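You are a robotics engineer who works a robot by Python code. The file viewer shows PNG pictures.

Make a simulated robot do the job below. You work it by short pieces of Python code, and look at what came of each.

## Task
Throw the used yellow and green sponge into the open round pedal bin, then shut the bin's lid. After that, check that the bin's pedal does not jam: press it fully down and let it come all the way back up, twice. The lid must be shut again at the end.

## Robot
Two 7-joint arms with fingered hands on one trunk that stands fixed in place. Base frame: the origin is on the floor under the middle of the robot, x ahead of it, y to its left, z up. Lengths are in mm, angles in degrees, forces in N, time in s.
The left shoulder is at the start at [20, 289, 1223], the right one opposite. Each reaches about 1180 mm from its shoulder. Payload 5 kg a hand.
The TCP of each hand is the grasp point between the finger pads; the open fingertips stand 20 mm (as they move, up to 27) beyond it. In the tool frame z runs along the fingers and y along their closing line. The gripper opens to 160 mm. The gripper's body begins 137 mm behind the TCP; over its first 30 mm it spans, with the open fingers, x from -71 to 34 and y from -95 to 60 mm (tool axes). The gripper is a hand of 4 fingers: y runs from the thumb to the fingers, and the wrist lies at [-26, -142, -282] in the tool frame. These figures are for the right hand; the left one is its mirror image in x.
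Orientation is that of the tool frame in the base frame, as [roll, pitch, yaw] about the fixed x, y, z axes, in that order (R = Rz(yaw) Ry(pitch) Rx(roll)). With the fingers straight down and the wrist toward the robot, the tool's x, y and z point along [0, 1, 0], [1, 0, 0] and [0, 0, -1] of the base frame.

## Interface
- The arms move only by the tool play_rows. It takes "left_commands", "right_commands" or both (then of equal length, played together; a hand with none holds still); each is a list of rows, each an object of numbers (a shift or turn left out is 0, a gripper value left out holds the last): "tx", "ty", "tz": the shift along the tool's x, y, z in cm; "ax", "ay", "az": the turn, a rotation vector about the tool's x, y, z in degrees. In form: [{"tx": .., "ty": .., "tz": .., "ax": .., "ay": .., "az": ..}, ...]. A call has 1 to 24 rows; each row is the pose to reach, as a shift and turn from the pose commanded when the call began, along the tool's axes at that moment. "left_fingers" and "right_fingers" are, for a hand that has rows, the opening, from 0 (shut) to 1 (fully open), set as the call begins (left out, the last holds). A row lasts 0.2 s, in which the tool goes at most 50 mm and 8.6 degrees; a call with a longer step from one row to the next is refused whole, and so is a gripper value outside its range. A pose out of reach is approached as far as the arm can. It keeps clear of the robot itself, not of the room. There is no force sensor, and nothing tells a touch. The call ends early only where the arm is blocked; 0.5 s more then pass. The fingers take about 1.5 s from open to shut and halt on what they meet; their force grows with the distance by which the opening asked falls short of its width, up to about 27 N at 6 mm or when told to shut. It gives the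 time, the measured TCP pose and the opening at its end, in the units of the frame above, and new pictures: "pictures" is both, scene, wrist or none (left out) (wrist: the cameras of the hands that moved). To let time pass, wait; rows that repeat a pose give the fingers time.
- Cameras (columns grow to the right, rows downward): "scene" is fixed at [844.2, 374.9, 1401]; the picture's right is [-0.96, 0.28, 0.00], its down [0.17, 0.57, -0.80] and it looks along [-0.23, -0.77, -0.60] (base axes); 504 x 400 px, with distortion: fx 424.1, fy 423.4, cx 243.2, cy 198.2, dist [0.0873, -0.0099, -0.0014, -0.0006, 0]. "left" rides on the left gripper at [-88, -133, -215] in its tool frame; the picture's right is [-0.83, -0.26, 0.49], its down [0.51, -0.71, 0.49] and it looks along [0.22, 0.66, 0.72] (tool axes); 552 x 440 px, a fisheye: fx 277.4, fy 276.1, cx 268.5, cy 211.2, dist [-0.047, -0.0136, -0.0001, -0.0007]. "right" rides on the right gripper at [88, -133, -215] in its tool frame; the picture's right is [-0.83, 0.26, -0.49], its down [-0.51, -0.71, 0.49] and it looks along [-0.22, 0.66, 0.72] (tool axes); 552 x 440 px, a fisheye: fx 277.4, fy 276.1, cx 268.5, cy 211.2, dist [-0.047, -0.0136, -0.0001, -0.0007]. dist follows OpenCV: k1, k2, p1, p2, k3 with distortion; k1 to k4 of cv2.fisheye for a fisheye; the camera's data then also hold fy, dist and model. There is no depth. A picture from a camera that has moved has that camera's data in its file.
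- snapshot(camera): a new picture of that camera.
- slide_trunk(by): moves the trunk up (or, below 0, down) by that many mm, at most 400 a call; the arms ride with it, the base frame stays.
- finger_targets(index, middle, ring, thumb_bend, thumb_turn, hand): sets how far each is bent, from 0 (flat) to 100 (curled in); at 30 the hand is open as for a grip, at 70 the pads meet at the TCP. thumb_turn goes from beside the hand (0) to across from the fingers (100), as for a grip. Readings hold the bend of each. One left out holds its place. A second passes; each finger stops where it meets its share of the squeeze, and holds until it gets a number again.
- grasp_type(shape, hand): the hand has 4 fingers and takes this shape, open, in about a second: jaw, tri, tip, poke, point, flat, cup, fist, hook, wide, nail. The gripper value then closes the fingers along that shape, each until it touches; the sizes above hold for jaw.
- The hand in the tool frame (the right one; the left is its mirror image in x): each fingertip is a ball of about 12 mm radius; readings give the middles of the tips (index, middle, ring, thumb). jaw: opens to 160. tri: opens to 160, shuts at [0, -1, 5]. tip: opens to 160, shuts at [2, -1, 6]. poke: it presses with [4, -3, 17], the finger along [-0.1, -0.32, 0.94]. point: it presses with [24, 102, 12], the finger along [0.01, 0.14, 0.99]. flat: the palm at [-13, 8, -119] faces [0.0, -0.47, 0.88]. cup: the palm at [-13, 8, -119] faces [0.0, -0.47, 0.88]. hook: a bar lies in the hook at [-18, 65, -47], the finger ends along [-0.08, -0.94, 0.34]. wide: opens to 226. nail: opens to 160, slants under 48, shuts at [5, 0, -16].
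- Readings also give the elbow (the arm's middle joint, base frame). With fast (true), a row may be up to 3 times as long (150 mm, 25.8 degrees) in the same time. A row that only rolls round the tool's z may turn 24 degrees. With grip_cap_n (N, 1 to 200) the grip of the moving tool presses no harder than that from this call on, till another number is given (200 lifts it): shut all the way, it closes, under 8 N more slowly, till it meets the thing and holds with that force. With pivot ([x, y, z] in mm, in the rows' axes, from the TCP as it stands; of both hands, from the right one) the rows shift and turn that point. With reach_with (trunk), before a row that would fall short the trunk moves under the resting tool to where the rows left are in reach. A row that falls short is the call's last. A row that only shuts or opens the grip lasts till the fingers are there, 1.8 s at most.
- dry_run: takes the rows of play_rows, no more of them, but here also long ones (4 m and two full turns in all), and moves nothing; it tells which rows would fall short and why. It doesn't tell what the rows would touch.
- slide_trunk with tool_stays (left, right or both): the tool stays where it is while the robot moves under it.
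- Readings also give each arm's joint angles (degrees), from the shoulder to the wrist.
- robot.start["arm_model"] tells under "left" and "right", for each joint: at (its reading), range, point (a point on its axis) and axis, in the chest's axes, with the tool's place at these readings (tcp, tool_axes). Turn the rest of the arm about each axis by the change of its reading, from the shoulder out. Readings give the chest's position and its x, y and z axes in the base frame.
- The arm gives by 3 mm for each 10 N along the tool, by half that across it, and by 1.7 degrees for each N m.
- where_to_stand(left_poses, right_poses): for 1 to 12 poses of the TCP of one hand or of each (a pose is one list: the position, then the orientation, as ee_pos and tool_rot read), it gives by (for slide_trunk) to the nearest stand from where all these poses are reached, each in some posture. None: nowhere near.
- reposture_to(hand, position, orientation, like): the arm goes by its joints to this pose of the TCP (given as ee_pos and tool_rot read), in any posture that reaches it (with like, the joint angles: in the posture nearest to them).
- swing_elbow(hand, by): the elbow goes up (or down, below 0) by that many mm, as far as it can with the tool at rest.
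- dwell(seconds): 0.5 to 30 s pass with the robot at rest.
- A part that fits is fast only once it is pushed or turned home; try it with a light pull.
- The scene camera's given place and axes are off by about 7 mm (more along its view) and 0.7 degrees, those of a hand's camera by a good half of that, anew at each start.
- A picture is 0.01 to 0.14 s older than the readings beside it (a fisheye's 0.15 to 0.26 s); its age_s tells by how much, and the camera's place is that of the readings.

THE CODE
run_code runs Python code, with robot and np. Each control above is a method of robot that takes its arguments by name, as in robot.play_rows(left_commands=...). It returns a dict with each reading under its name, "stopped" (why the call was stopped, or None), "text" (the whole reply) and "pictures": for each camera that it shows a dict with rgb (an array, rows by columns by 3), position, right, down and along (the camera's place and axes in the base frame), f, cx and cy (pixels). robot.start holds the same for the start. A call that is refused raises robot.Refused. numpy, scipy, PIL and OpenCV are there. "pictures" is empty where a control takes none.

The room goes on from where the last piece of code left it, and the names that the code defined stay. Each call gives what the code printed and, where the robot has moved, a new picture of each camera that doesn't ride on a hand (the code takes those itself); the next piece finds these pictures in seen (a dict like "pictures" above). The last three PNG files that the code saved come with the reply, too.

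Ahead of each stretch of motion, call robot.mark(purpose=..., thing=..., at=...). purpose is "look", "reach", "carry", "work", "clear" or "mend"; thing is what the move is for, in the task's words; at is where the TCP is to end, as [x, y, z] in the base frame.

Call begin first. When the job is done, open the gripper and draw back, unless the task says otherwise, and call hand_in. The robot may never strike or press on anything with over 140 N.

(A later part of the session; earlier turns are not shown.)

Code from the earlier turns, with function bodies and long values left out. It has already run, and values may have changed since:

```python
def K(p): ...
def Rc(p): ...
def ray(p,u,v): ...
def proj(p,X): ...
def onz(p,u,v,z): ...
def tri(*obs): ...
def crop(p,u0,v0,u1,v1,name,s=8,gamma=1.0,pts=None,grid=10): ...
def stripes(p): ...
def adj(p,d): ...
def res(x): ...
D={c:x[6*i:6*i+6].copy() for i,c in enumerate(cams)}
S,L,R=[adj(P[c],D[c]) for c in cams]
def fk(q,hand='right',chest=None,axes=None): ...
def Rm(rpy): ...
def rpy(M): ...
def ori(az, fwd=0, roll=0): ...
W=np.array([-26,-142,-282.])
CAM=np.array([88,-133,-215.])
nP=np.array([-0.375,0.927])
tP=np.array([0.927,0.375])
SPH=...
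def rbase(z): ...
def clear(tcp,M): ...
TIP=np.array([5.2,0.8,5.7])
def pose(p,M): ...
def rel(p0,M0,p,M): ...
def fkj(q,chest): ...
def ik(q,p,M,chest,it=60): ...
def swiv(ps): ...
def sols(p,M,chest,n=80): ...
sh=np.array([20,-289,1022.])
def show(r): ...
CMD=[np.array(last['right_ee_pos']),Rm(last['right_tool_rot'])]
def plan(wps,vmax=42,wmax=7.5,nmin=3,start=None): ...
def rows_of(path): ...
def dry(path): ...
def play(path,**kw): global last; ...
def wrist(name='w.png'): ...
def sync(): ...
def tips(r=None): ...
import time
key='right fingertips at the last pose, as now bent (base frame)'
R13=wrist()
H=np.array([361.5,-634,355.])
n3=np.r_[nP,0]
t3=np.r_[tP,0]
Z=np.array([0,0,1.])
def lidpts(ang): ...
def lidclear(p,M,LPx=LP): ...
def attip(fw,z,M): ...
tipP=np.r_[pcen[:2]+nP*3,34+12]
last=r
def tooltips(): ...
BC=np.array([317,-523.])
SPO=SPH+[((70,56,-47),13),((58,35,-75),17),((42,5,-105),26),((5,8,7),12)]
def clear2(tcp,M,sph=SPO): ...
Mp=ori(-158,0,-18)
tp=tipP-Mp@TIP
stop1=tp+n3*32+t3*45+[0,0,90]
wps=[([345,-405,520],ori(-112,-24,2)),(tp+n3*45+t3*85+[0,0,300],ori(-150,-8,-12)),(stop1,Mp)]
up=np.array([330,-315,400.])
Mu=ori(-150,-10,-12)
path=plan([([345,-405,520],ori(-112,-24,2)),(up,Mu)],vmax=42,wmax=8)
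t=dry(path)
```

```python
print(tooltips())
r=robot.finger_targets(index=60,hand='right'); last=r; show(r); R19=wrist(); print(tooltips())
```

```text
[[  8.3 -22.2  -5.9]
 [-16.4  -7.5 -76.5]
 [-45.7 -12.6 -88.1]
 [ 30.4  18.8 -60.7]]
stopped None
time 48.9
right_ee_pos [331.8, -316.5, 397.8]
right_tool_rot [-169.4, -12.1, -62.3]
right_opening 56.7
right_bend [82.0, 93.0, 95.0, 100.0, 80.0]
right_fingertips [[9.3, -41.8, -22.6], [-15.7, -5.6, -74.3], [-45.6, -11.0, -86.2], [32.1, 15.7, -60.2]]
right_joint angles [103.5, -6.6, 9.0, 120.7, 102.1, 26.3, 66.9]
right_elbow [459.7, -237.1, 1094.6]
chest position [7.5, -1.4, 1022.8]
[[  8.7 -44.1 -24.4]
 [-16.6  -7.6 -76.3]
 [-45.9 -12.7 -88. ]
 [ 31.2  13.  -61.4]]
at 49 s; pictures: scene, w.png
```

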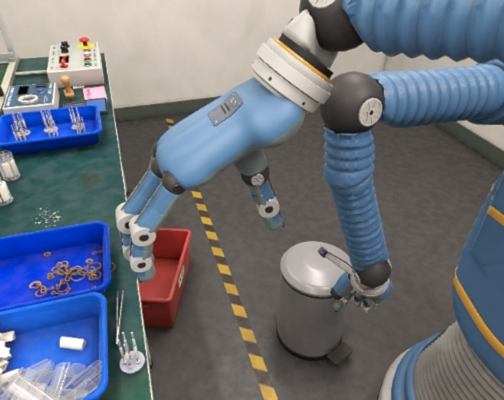

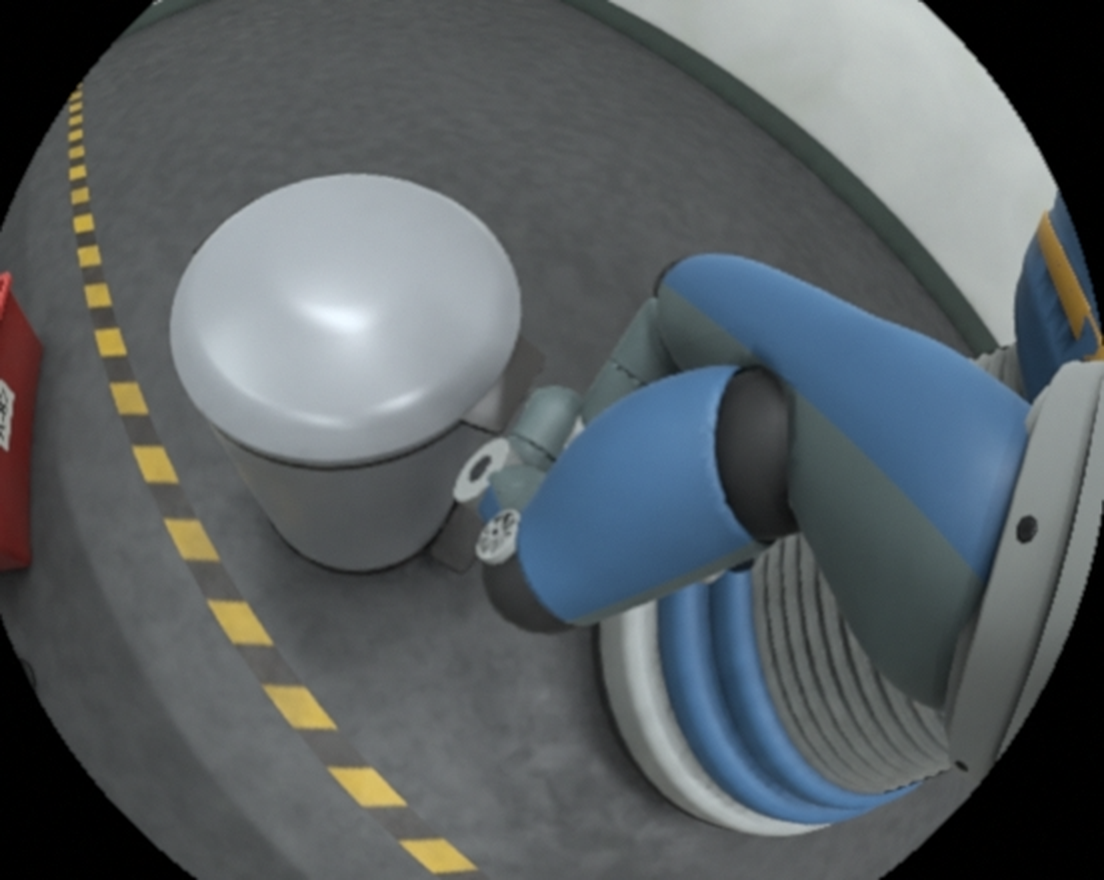

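```python
robot.mark(purpose='mend',thing="bin's pedal",at=[float(v) for v in up])
r=robot.finger_targets(index=60,thumb_bend=5,thumb_turn=97,hand='right'); last=r; show(r); R19=wrist(); print(tooltips())
```

```text
stopped None
time 50.3
right_ee_pos [331.8, -316.5, 397.7]
right_tool_rot [-169.5, -12.0, -62.2]
right_opening 32.2
right_bend [80.0, 93.0, 95.0, 93.0, 87.0]
right_fingertips [[9.1, -30.7, -18.1], [-15.7, -5.6, -74.3], [-45.6, -11.0, -86.2], [32.5, 7.7, -29.7]]
right_joint angles [103.5, -6.6, 9.0, 120.7, 102.1, 26.3, 66.9]
right_elbow [459.7, -237.1, 1094.6]
chest position [7.5, -1.4, 1022.8]
[[  8.3 -32.2 -19.6]
 [-16.7  -7.5 -76.4]
 [-46.  -12.6 -88. ]
 [ 31.9   6.  -32. ]]
at 50 s; pictures: scene, w.png
```

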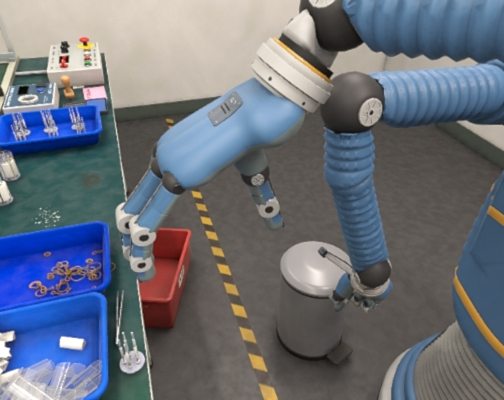

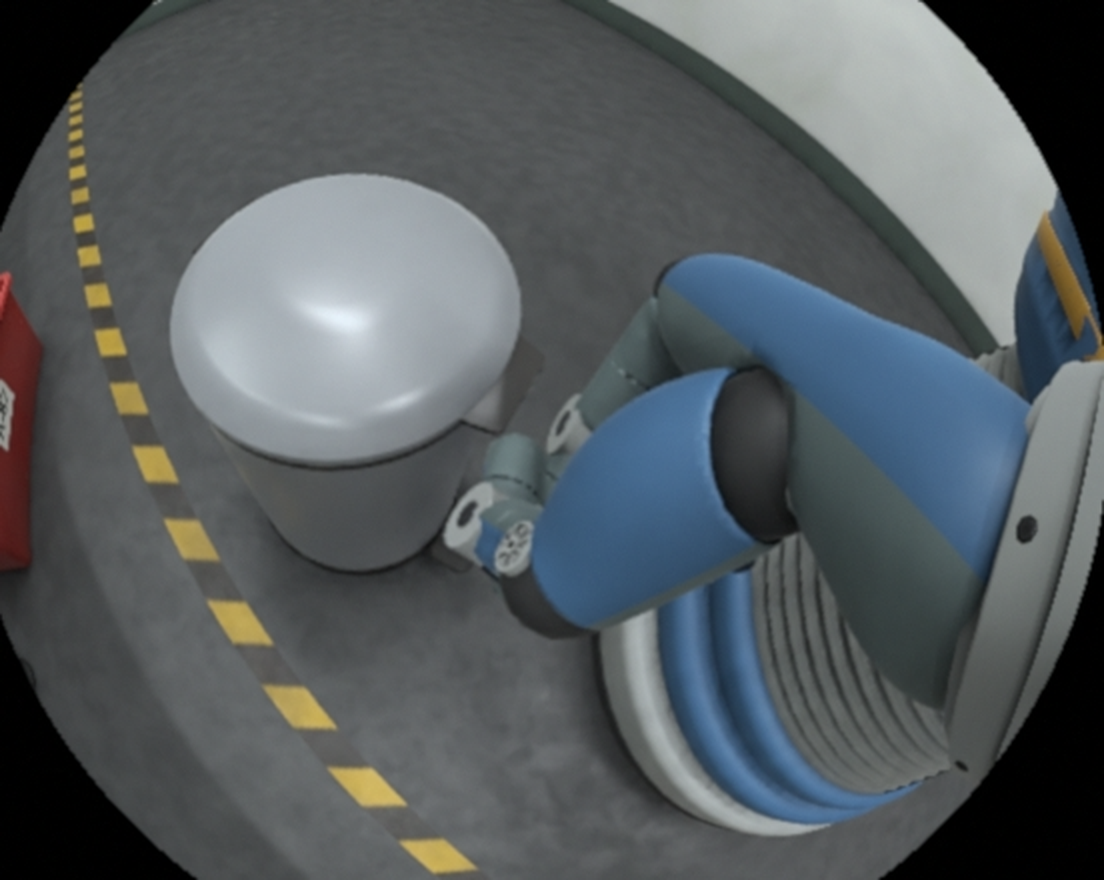

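```python
r=robot.finger_targets(index=60,thumb_bend=5,thumb_turn=65,hand='right'); last=r; show(r); R19=wrist(); print(tooltips())
```

```text
stopped None
time 51.8
right_ee_pos [331.8, -316.5, 397.8]
right_tool_rot [-169.5, -12.0, -62.2]
right_opening 78.3
right_bend [73.0, 93.0, 95.0, 38.0, 84.0]
right_fingertips [[8.8, 1.7, -0.5], [-15.7, -5.6, -74.3], [-45.6, -11.0, -86.2], [46.5, -83.0, -0.8]]
right_joint angles [103.5, -6.6, 9.0, 120.7, 102.1, 26.3, 66.9]
right_elbow [459.7, -237.1, 1094.6]
chest position [7.5, -1.4, 1022.8]
[[  8.6   0.4  -1.5]
 [-16.7  -7.5 -76.3]
 [-46.1 -12.6 -87.9]
 [ 45.4 -86.2  -3.5]]
at 52 s; pictures: scene, w.png
```

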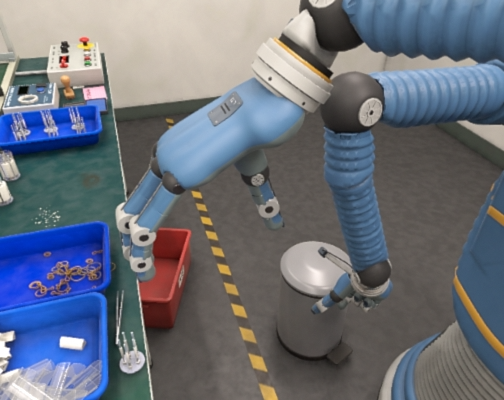

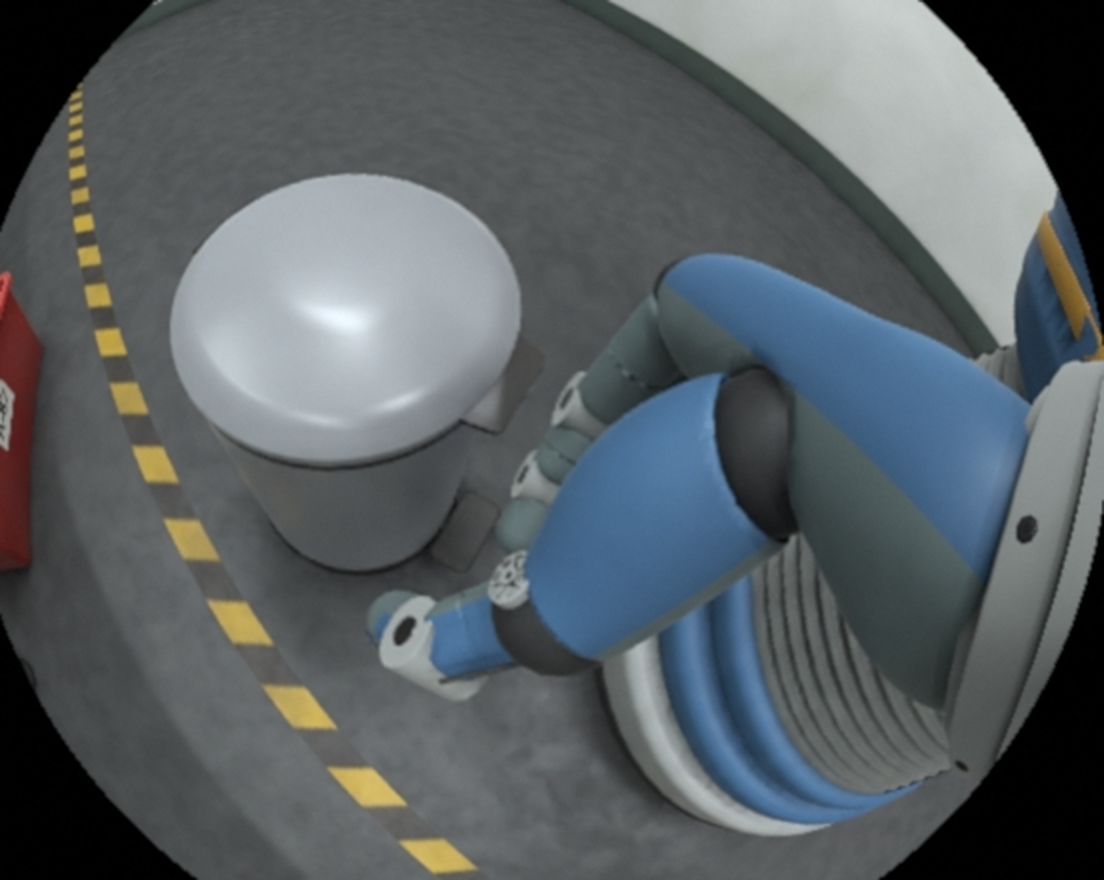

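```python
print(r['text']); print(tooltips()); time.sleep(1.0); print(tooltips()); R19=wrist()
```

```text
time: 51.8
left_ee_pos: [764.2, -56.9, 1017.6]
left_tool_rot: [-179.8, -0.1, 90.0]
left_opening: 159.8
left_shape: jaw
left_bend: [30.0, 30.0, 30.0, 30.0, 97.0]
left_fingertips: [[-10.5, 91.2, 4.8], [19.6, 91.6, 6.2], [47.7, 92.9, -0.4], [-0.6, -92.8, 3.7]]
left_joint angles: [133.6, 4.6, 60.8, 73.8, 105.3, 64.7, -115.9]
left_elbow: [354.6, 294.3, 1322.5]
right_ee_pos: [331.8, -316.5, 397.8]
right_tool_rot: [-169.5, -12.0, -62.2]
right_opening: 78.3
right_shape: fingers
right_bend: [73.0, 93.0, 95.0, 38.0, 84.0]
right_fingertips: [[8.8, 1.7, -0.5], [-15.7, -5.6, -74.3], [-45.6, -11.0, -86.2], [46.5, -83.0, -0.8]]
right_joint angles: [103.5, -6.6, 9.0, 120.7, 102.1, 26.3, 66.9]
right_elbow: [459.7, -237.1, 1094.6]
trunk travel left (down, up): [-25.0, 665.0]
chest position: [7.5, -1.4, 1022.8]
chest axes: [[1.0, 0.0, -0.0073], [0.0, 1.0, 0.0009], [0.0073, -0.0009, 1.0]]
[[  8.6   0.4  -1.5]
 [-16.7  -7.5 -76.3]
 [-46.1 -12.6 -87.9]
 [ 45.4 -86.2  -3.5]]
[[  8.6   0.4  -1.5]
 [-16.7  -7.5 -76.3]
 [-46.1 -12.6 -87.9]
 [ 45.4 -86.2  -3.5]]
at 52 s; pictures: scene, w.png
```

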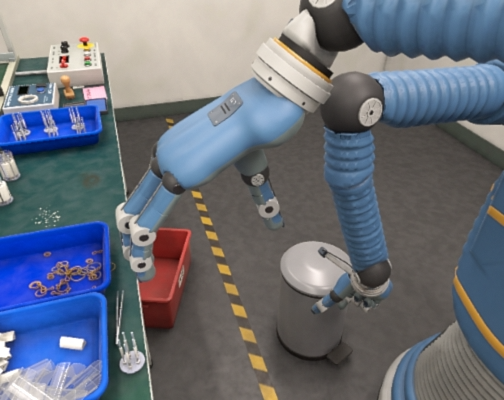

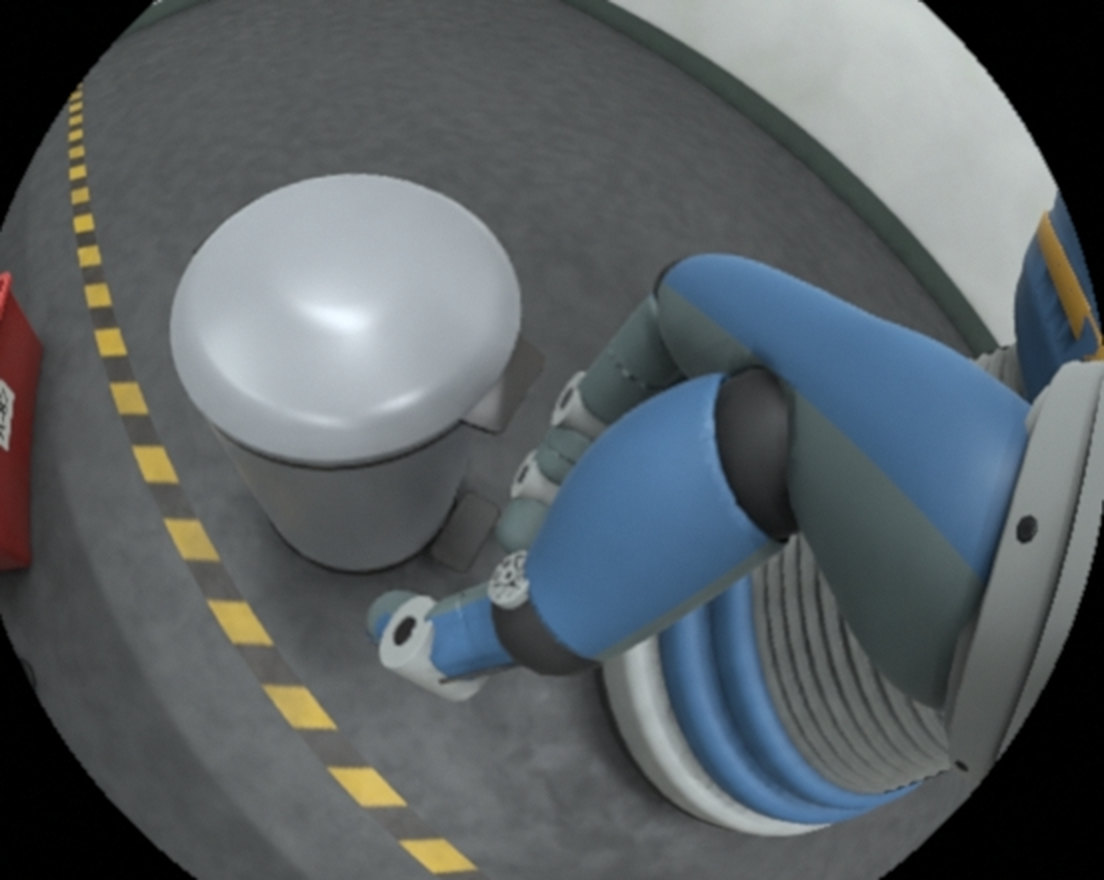

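```python
r=robot.finger_targets(index=58,thumb_bend=0,thumb_turn=97,hand='right'); last=r; show(r); R19=wrist(); print(tooltips())
```

```text
stopped None
time 53.2
right_ee_pos [331.8, -316.5, 397.8]
right_tool_rot [-169.5, -12.0, -62.2]
right_opening 147.6
right_bend [57.0, 93.0, 95.0, 3.0, 93.0]
right_fingertips [[9.6, 37.9, 5.9], [-15.7, -5.6, -74.3], [-45.6, -11.0, -86.2], [11.0, -124.5, -11.0]]
right_joint angles [103.5, -6.6, 9.0, 120.7, 102.1, 26.3, 66.9]
right_elbow [459.6, -231.6, 1093.4]
chest position [7.5, -1.4, 1022.8]
[[   9.3   36.6    4.4]
 [ -16.7   -7.5  -76.3]
 [ -46.1  -12.6  -87.9]
 [  10.8 -125.2  -13.1]]
at 53 s; pictures: scene, w.png
```

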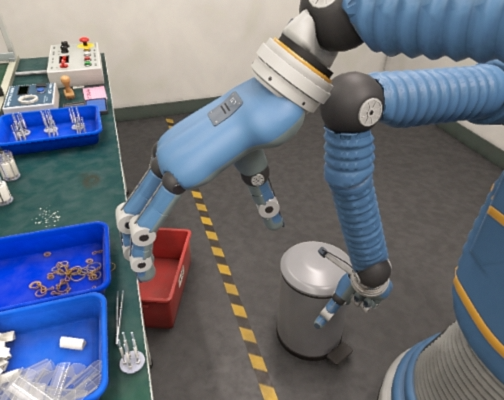

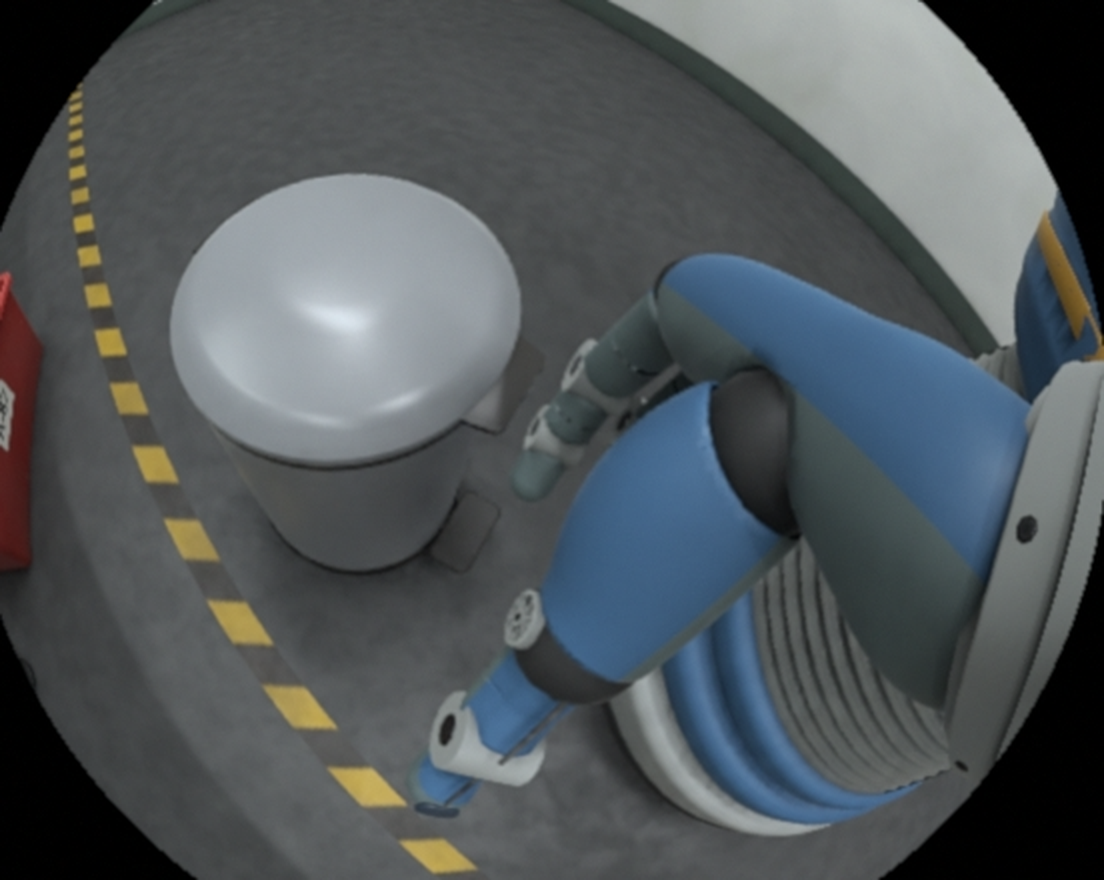

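```python
TIP=np.array([9.6,37.9,5.9])
SPN=[((-26,-142,-282),60),((-26,-85,-206),55),((-26,-52,-162),48),((-45,0,-130),35),((0,0,-130),35),((-56,45,-105),24),((13,48,-103),26),((10,-40,-120),32),((10,-85,-75),22),((-52,45,-52),18),((10,-112,-40),16),((11,60,-50),16),((88,-133,-215),35),((11,-124,-11),13),((10,50,-20),15)]
crop(R19,205,230,275,300,'a.png',s=12,gamma=.8,pts=[[294.5,-343,34],[209,-380,34],[228,-423.5,34],[314.5,-387.5,34]])
for az,fwd,roll in [(-158,-8,-18),(-158,-8,-14),(-158,-8,-10),(-162,-8,-14),(-154,-8,-14)]:
    M=ori(az,fwd,roll); t=tipP-M@TIP; print(az,fwd,roll,clear2(t,M,SPN),clear2(t-[0,0,28],M,SPN),int(np.linalg.norm(t-[0,0,28]+M@W-sh)),(t+M@CAM))
sync()
Mp=ori(-158,-8,-14); tp=tipP-Mp@TIP
path=plan([(tp+n3*22+t3*25+[0,0,200],ori(-156,-9,-13)),(tp+[0,0,42],Mp)],vmax=42)
for p,M in path: print(p,clear2(p,M,SPN))
print(dry(path+[(tp-[0,0,35],Mp)]))
```

```text
-158 -8 -18 (22, 14, 40, 5) (22, 14, 40, 5) 792 [ 389.4 -334.9  301.8]
-158 -8 -14 (21, 14, 46, 5) (21, 14, 46, 5) 786 [ 395.7 -350.   300.8]
-158 -8 -10 (19, 14, 52, 5) (19, 14, 52, 5) 782 [ 402.  -364.9  298.7]
-162 -8 -14 (22, 14, 46, 5) (22, 14, 46, 5) 790 [ 397.4 -359.5  300.8]
-154 -8 -14 (20, 14, 46, 5) (20, 14, 46, 5) 782 [ 393.2 -340.6  300.8]
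[ 327.8 -317.4  378. ] (36, 14, 138, 5)
[ 319.9 -319.3  338.4] (23, 14, 124, 5)
[ 312.6 -322.1  298.7] (29, 11, 112, 5)
[ 306.2 -326.1  258.9] (28, 6, 91, 9)
[ 301.1 -331.8  219.2] (37, 4, 74, 5)
[ 297.1 -338.9  179.5] (33, 14, 56, 5)
[ 293.9 -347.   140. ] (27, 14, 50, 5)
[ 291.7 -353.4  110.4] (23, 14, 47, 5)
[ 290.7 -356.4   96.6] (21, 14, 46, 5)
every row is in reach
right fingertips at the last pose, as now bent (base frame): [[261.0, -379.0, 13.0], [276.0, -325.0, 90.0], [268.0, -295.0, 95.0], [407.0, -317.0, 52.0]]
at 53 s; pictures: scene, a.png
```

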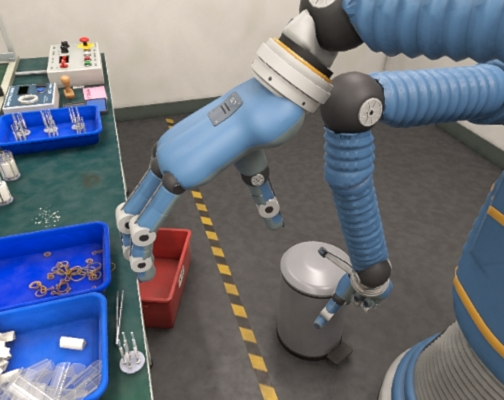

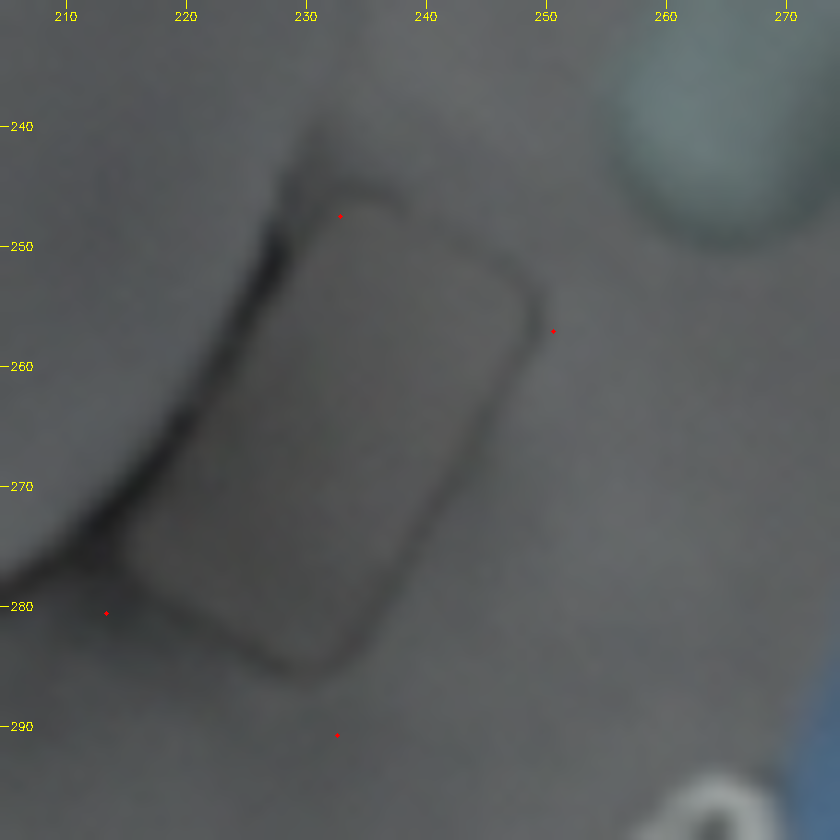

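```python
robot.mark(purpose='reach',thing="bin's pedal",at=[float(v) for v in tp])
play(path); print(tips()); R20=wrist()
crop(R20,170,190,310,330,'a.png',s=7,gamma=.7,pts=[[294.5,-343,34],[209,-380,34],[228,-423.5,34],[314.5,-387.5,34],tips()[0]])
```

```text
stopped None
time 55.6
right_ee_pos [290.4, -354.9, 99.2]
right_tool_rot [-171.8, -13.8, -70.2]
right_opening 148.2
right_bend [57.0, 93.0, 95.0, 3.0, 93.0]
right_fingertips [[11.0, 38.1, 7.0], [-15.7, -5.6, -74.3], [-45.6, -11.0, -86.2], [10.2, -124.4, -11.0]]
right_joint angles [63.6, 0.2, 8.4, 76.5, 107.9, 31.2, 56.8]
right_elbow [406.0, -284.5, 792.3]
chest position [7.2, -1.6, 1022.5]
err [-0.3  1.5  2.6] [-0.1 -0.   0.2]
[[ 260.5 -380.2   89.8]
 [ 274.5 -325.6  167.6]
 [ 267.1 -294.2  172.7]
 [ 405.8 -316.6  129.4]]
at 56 s; pictures: scene, w.png, a.png
```

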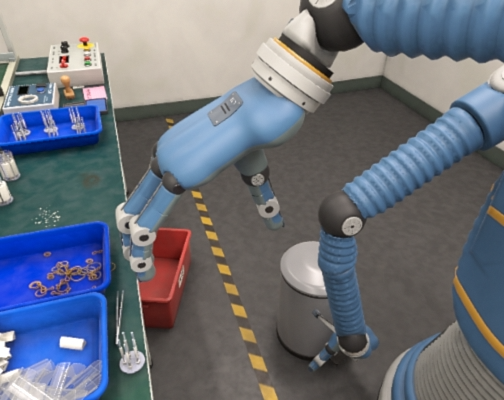

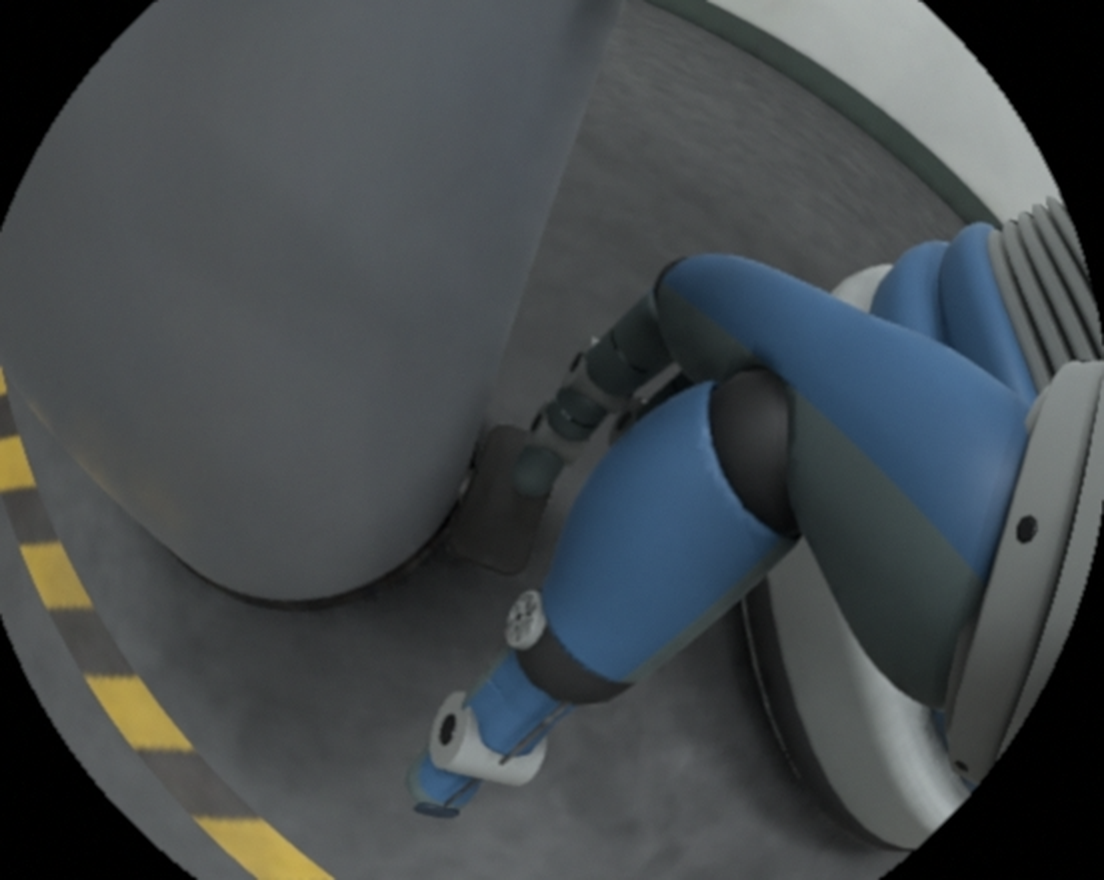

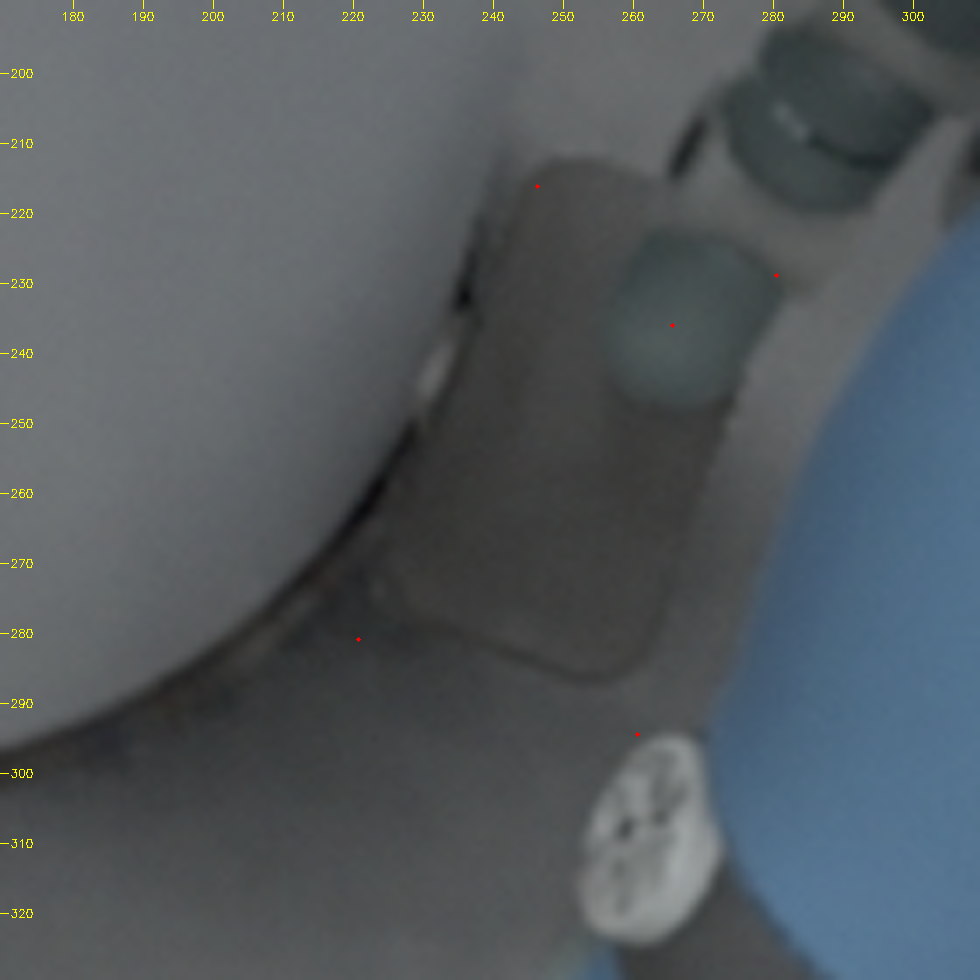

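```python
obs={'out+':[(R20,260,289.5),(R19,232,287.5),(R13,120,200),(S,336.3,363.5)],
     'in+':[(R20,222.5,276),(R19,213.7,277.3),(R13,139.5,208.5),(S,326,355)],
     'in-':[(R20,246.5,210),(R19,232.5,243.5),(R13,124,247.5),(S,342,342)],
     'out-':[(R19,251,254),(R13,105.3,239.5),(S,352.3,350)]}
for k,o in obs.items(): print(k,tri(*o),tri(*o[:-1]))
el=np.array(last['right_elbow']); wr=np.array(last['right_ee_pos'])+Rm(last['right_tool_rot'])@W
sw=np.vstack([lidpts(a) for a in range(0,97,6)])
for dz in (0,-75):
    print([int(np.linalg.norm(sw-(wr+(el-wr)*s+[0,0,dz]),axis=1).min()) for s in np.linspace(0,1,6)], int(np.linalg.norm(sw-(np.array(R20['position'])+[0,0,dz]),axis=1).min()))
```

```text
out+ (array([ 294.2, -346.5,   44.5]), [np.float64(1.0), np.float64(2.8), np.float64(3.9), np.float64(2.5)]) (array([ 294. , -346.4,   48.9]), [np.float64(1.5), np.float64(2.4), np.float64(3.5)])
in+ (array([ 312.6, -389.2,   41.7]), [np.float64(1.8), np.float64(3.4), np.float64(2.2), np.float64(2.8)]) (array([ 313. , -388.5,   52.6]), [np.float64(1.1), np.float64(2.0), np.float64(1.1)])
in- (array([ 227. , -426.4,   37.1]), [np.float64(4.2), np.float64(5.7), np.float64(3.8), np.float64(7.2)]) (array([ 228.7, -425.2,   51. ]), [np.float64(1.4), np.float64(3.2), np.float64(3.3)])
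out- (array([ 209. , -382.5,   37.1]), [np.float64(5.0), np.float64(2.9), np.float64(5.0)]) (array([ 210.1, -381.5,   54.7]), [np.float64(1.5), np.float64(1.5)])
[160, 165, 183, 213, 255, 306] 67
[166, 154, 160, 180, 211, 254] 108
at 56 s; pictures: none, as the robot has not moved
```

```python
sync(); top=CMD[0].copy(); Mq=CMD[1].copy(); z0=tips()[0][2]
def at(ztip): return top+[0,0,ztip-z0]
def look(n):
    Sx=adj(robot.snapshot(camera='scene')['pictures']['scene'],D['scene']); Rx=wrist()
    crop(Sx,250,160,390,380,'b.png',s=4,gamma=.8,pts=[lidpts(a)[-3] for a in range(0,100,10)])
    crop(Rx,170,190,310,330,'a.png',s=6,gamma=.6,pts=[tips()[0]]); return Sx,Rx
robot.mark(purpose='work',thing="bin's pedal",at=[float(v) for v in at(30)])
play([(at(z),Mq) for z in (78,66,58,51,45,40)]); print(tips()); A1=look(1)
```

```text
stopped None
time 57.4
right_ee_pos [291.9, -354.3, 51.9]
right_tool_rot [-172.6, -14.0, -69.9]
right_opening 149.1
right_bend [56.0, 93.0, 95.0, 3.0, 93.0]
right_fingertips [[11.3, 40.1, 6.6], [-15.7, -5.6, -74.3], [-45.6, -11.0, -86.2], [10.2, -124.4, -11.0]]
right_joint angles [56.3, 1.3, 11.3, 64.5, 111.9, 35.4, 48.6]
right_elbow [377.5, -291.0, 748.3]
chest position [7.4, -1.0, 1022.7]
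err [1.5 0.6 2.5] [-0.7  0.2 -0.3]
[[ 260.1 -380.6   43.3]
 [ 276.7 -324.5  120.3]
 [ 269.3 -293.1  125.2]
 [ 407.6 -315.6   80.5]]
at 58 s; pictures: scene, w.png, b.png, a.png
```

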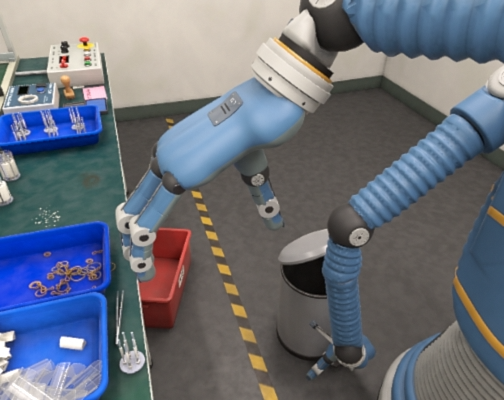

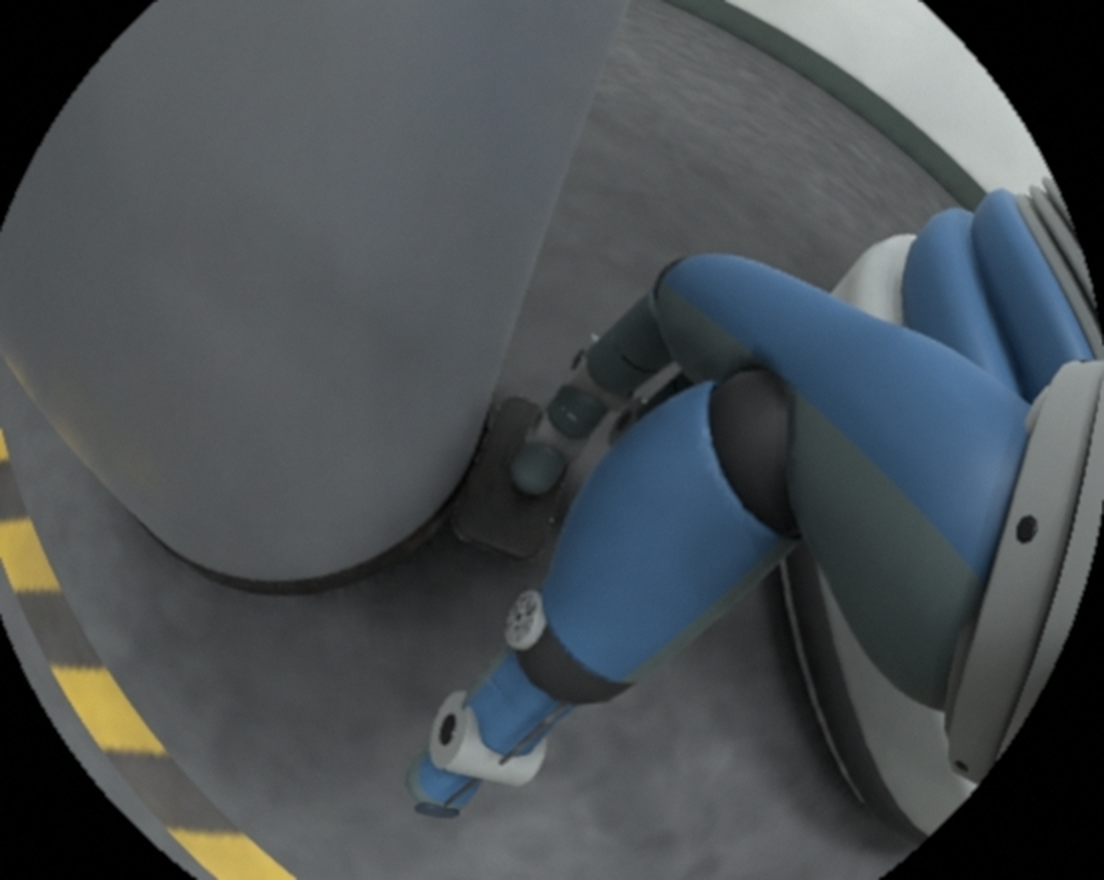

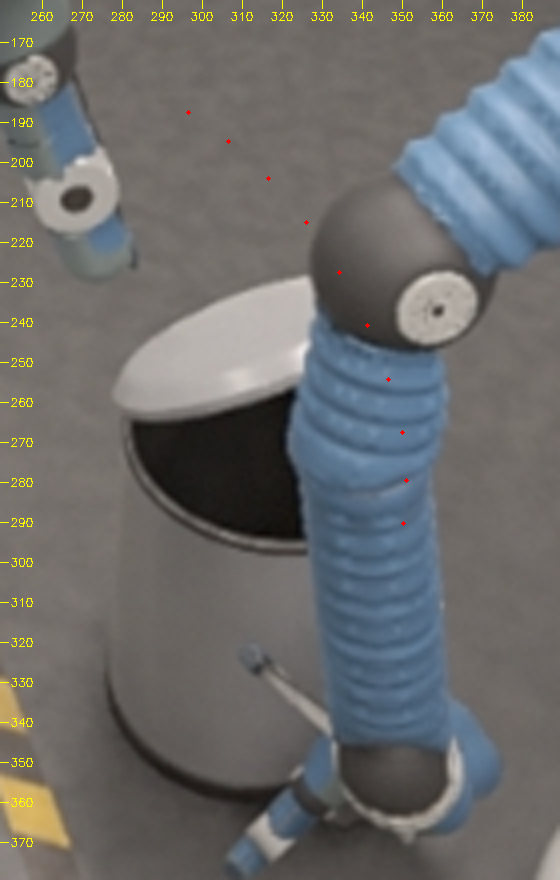

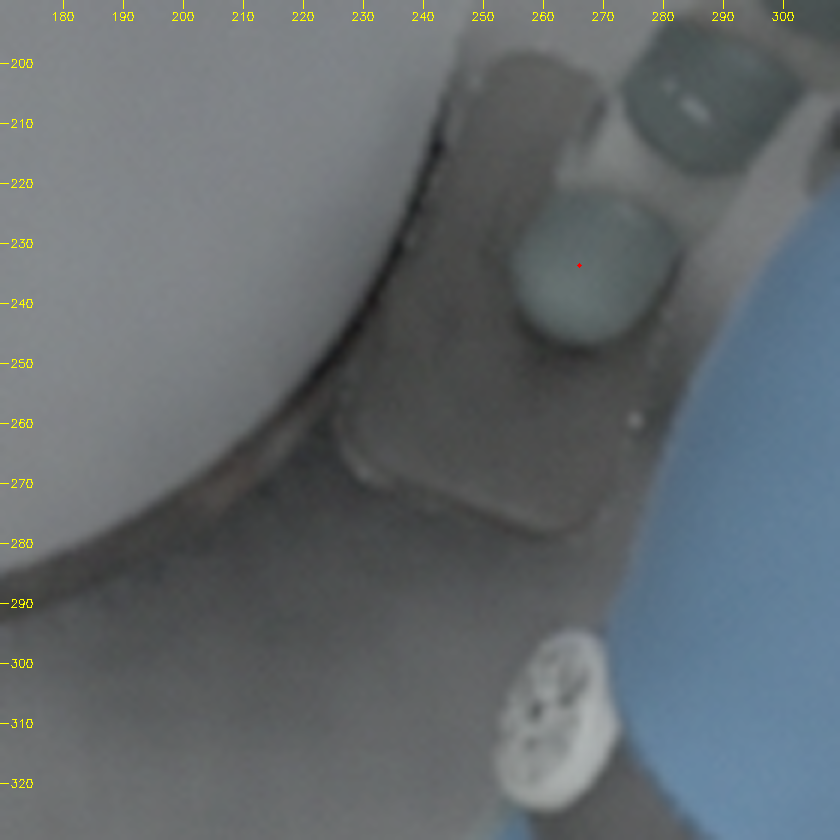

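```python
def rimcirc(ang):
    u=np.cos(np.radians(ang))*n3+np.sin(np.radians(ang))*Z; w=-np.sin(np.radians(ang))*n3+np.cos(np.radians(ang))*Z
    return np.array([H+u*(122+121*np.cos(a))+t3*121*np.sin(a)-w*5 for a in np.radians(np.arange(0,360,10))])
play([(at(z),Mq) for z in (36,32,28,25)]); print(tips()); A2=look(2)
```

```text
stopped None
time 59.0
right_ee_pos [289.9, -355.2, 39.1]
right_tool_rot [-172.6, -14.0, -69.9]
right_opening 148.6
right_bend [57.0, 93.0, 95.0, 3.0, 93.0]
right_fingertips [[10.8, 39.0, 5.3], [-15.7, -5.6, -74.3], [-45.6, -11.0, -86.2], [10.2, -124.4, -11.0]]
right_joint angles [54.0, 1.5, 12.2, 60.8, 112.4, 36.4, 46.8]
right_elbow [364.5, -294.7, 732.0]
chest position [7.3, -0.9, 1022.8]
err [-0.5 -0.3  4.7] [-0.7  0.2 -0.3]
[[ 258.7 -380.4   31.7]
 [ 274.7 -325.4  107.5]
 [ 267.3 -294.   112.4]
 [ 405.6 -316.5   67.7]]
at 59 s; pictures: scene, w.png, b.png, a.png
```

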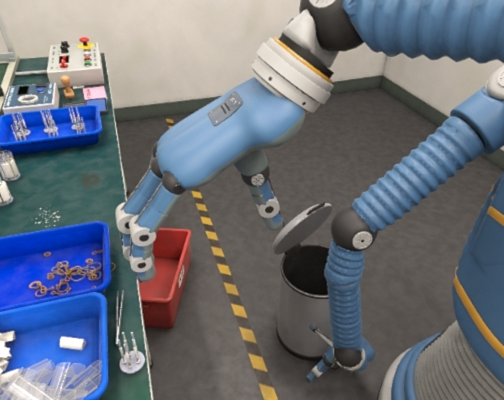

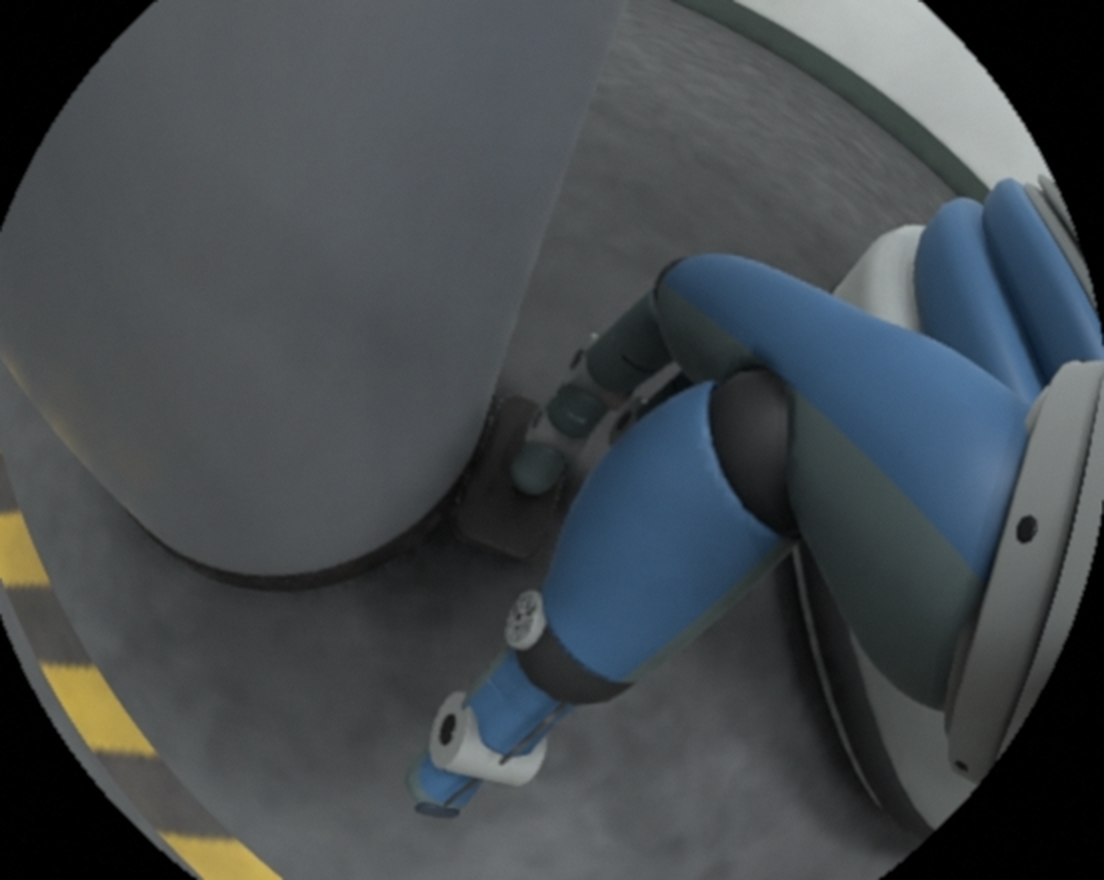

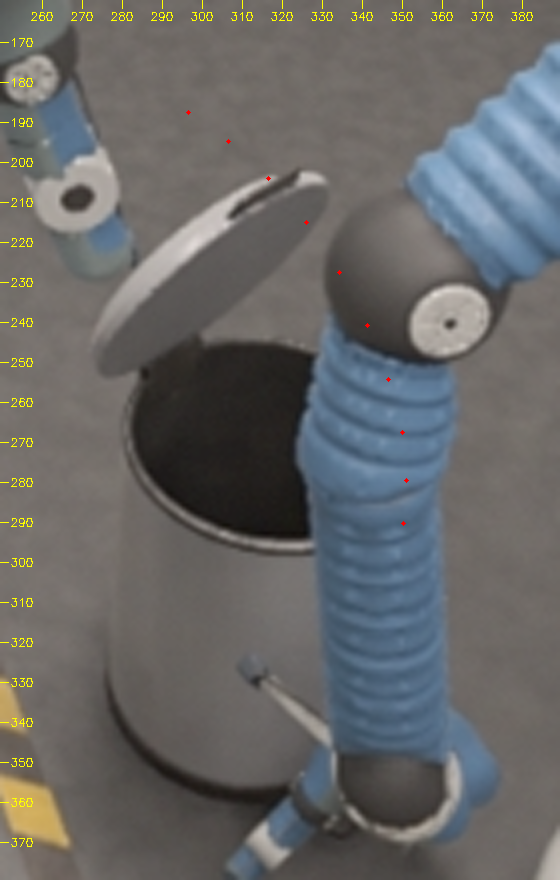

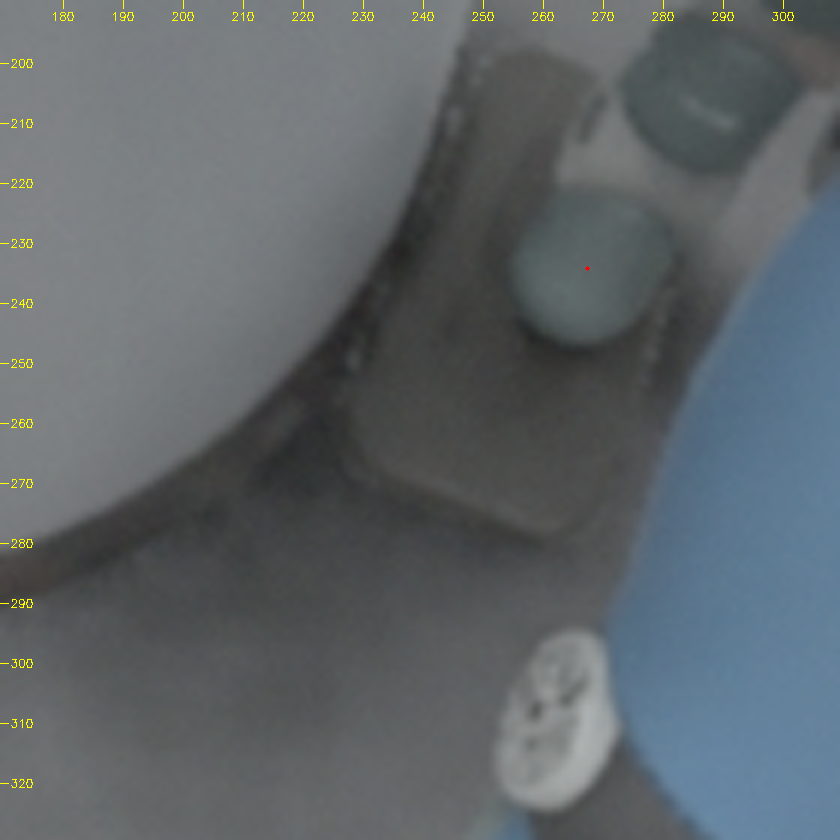

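```python
play([(at(z),Mq) for z in (22,19)]); print(tips()); A3=look(3)
```

```text
stopped None
time 60.1
right_ee_pos [289.9, -355.0, 36.7]
right_tool_rot [-173.5, -14.3, -69.7]
right_opening 146.8
right_bend [58.0, 93.0, 95.0, 3.0, 93.0]
right_fingertips [[10.7, 37.2, 5.1], [-15.7, -5.6, -74.3], [-45.6, -11.0, -86.2], [10.2, -124.4, -11.0]]
right_joint angles [53.2, 1.6, 13.0, 59.3, 113.1, 38.0, 45.2]
right_elbow [357.6, -292.8, 730.1]
chest position [6.8, 1.1, 1022.6]
err [-0.5 -0.1  8.3] [-1.6  0.4 -0.5]
[[ 260.2 -379.5   30.4]
 [ 275.6 -324.5  105. ]
 [ 268.2 -293.   109.6]
 [ 405.9 -316.    63.5]]
at 60 s; pictures: scene, w.png, b.png, a.png
```

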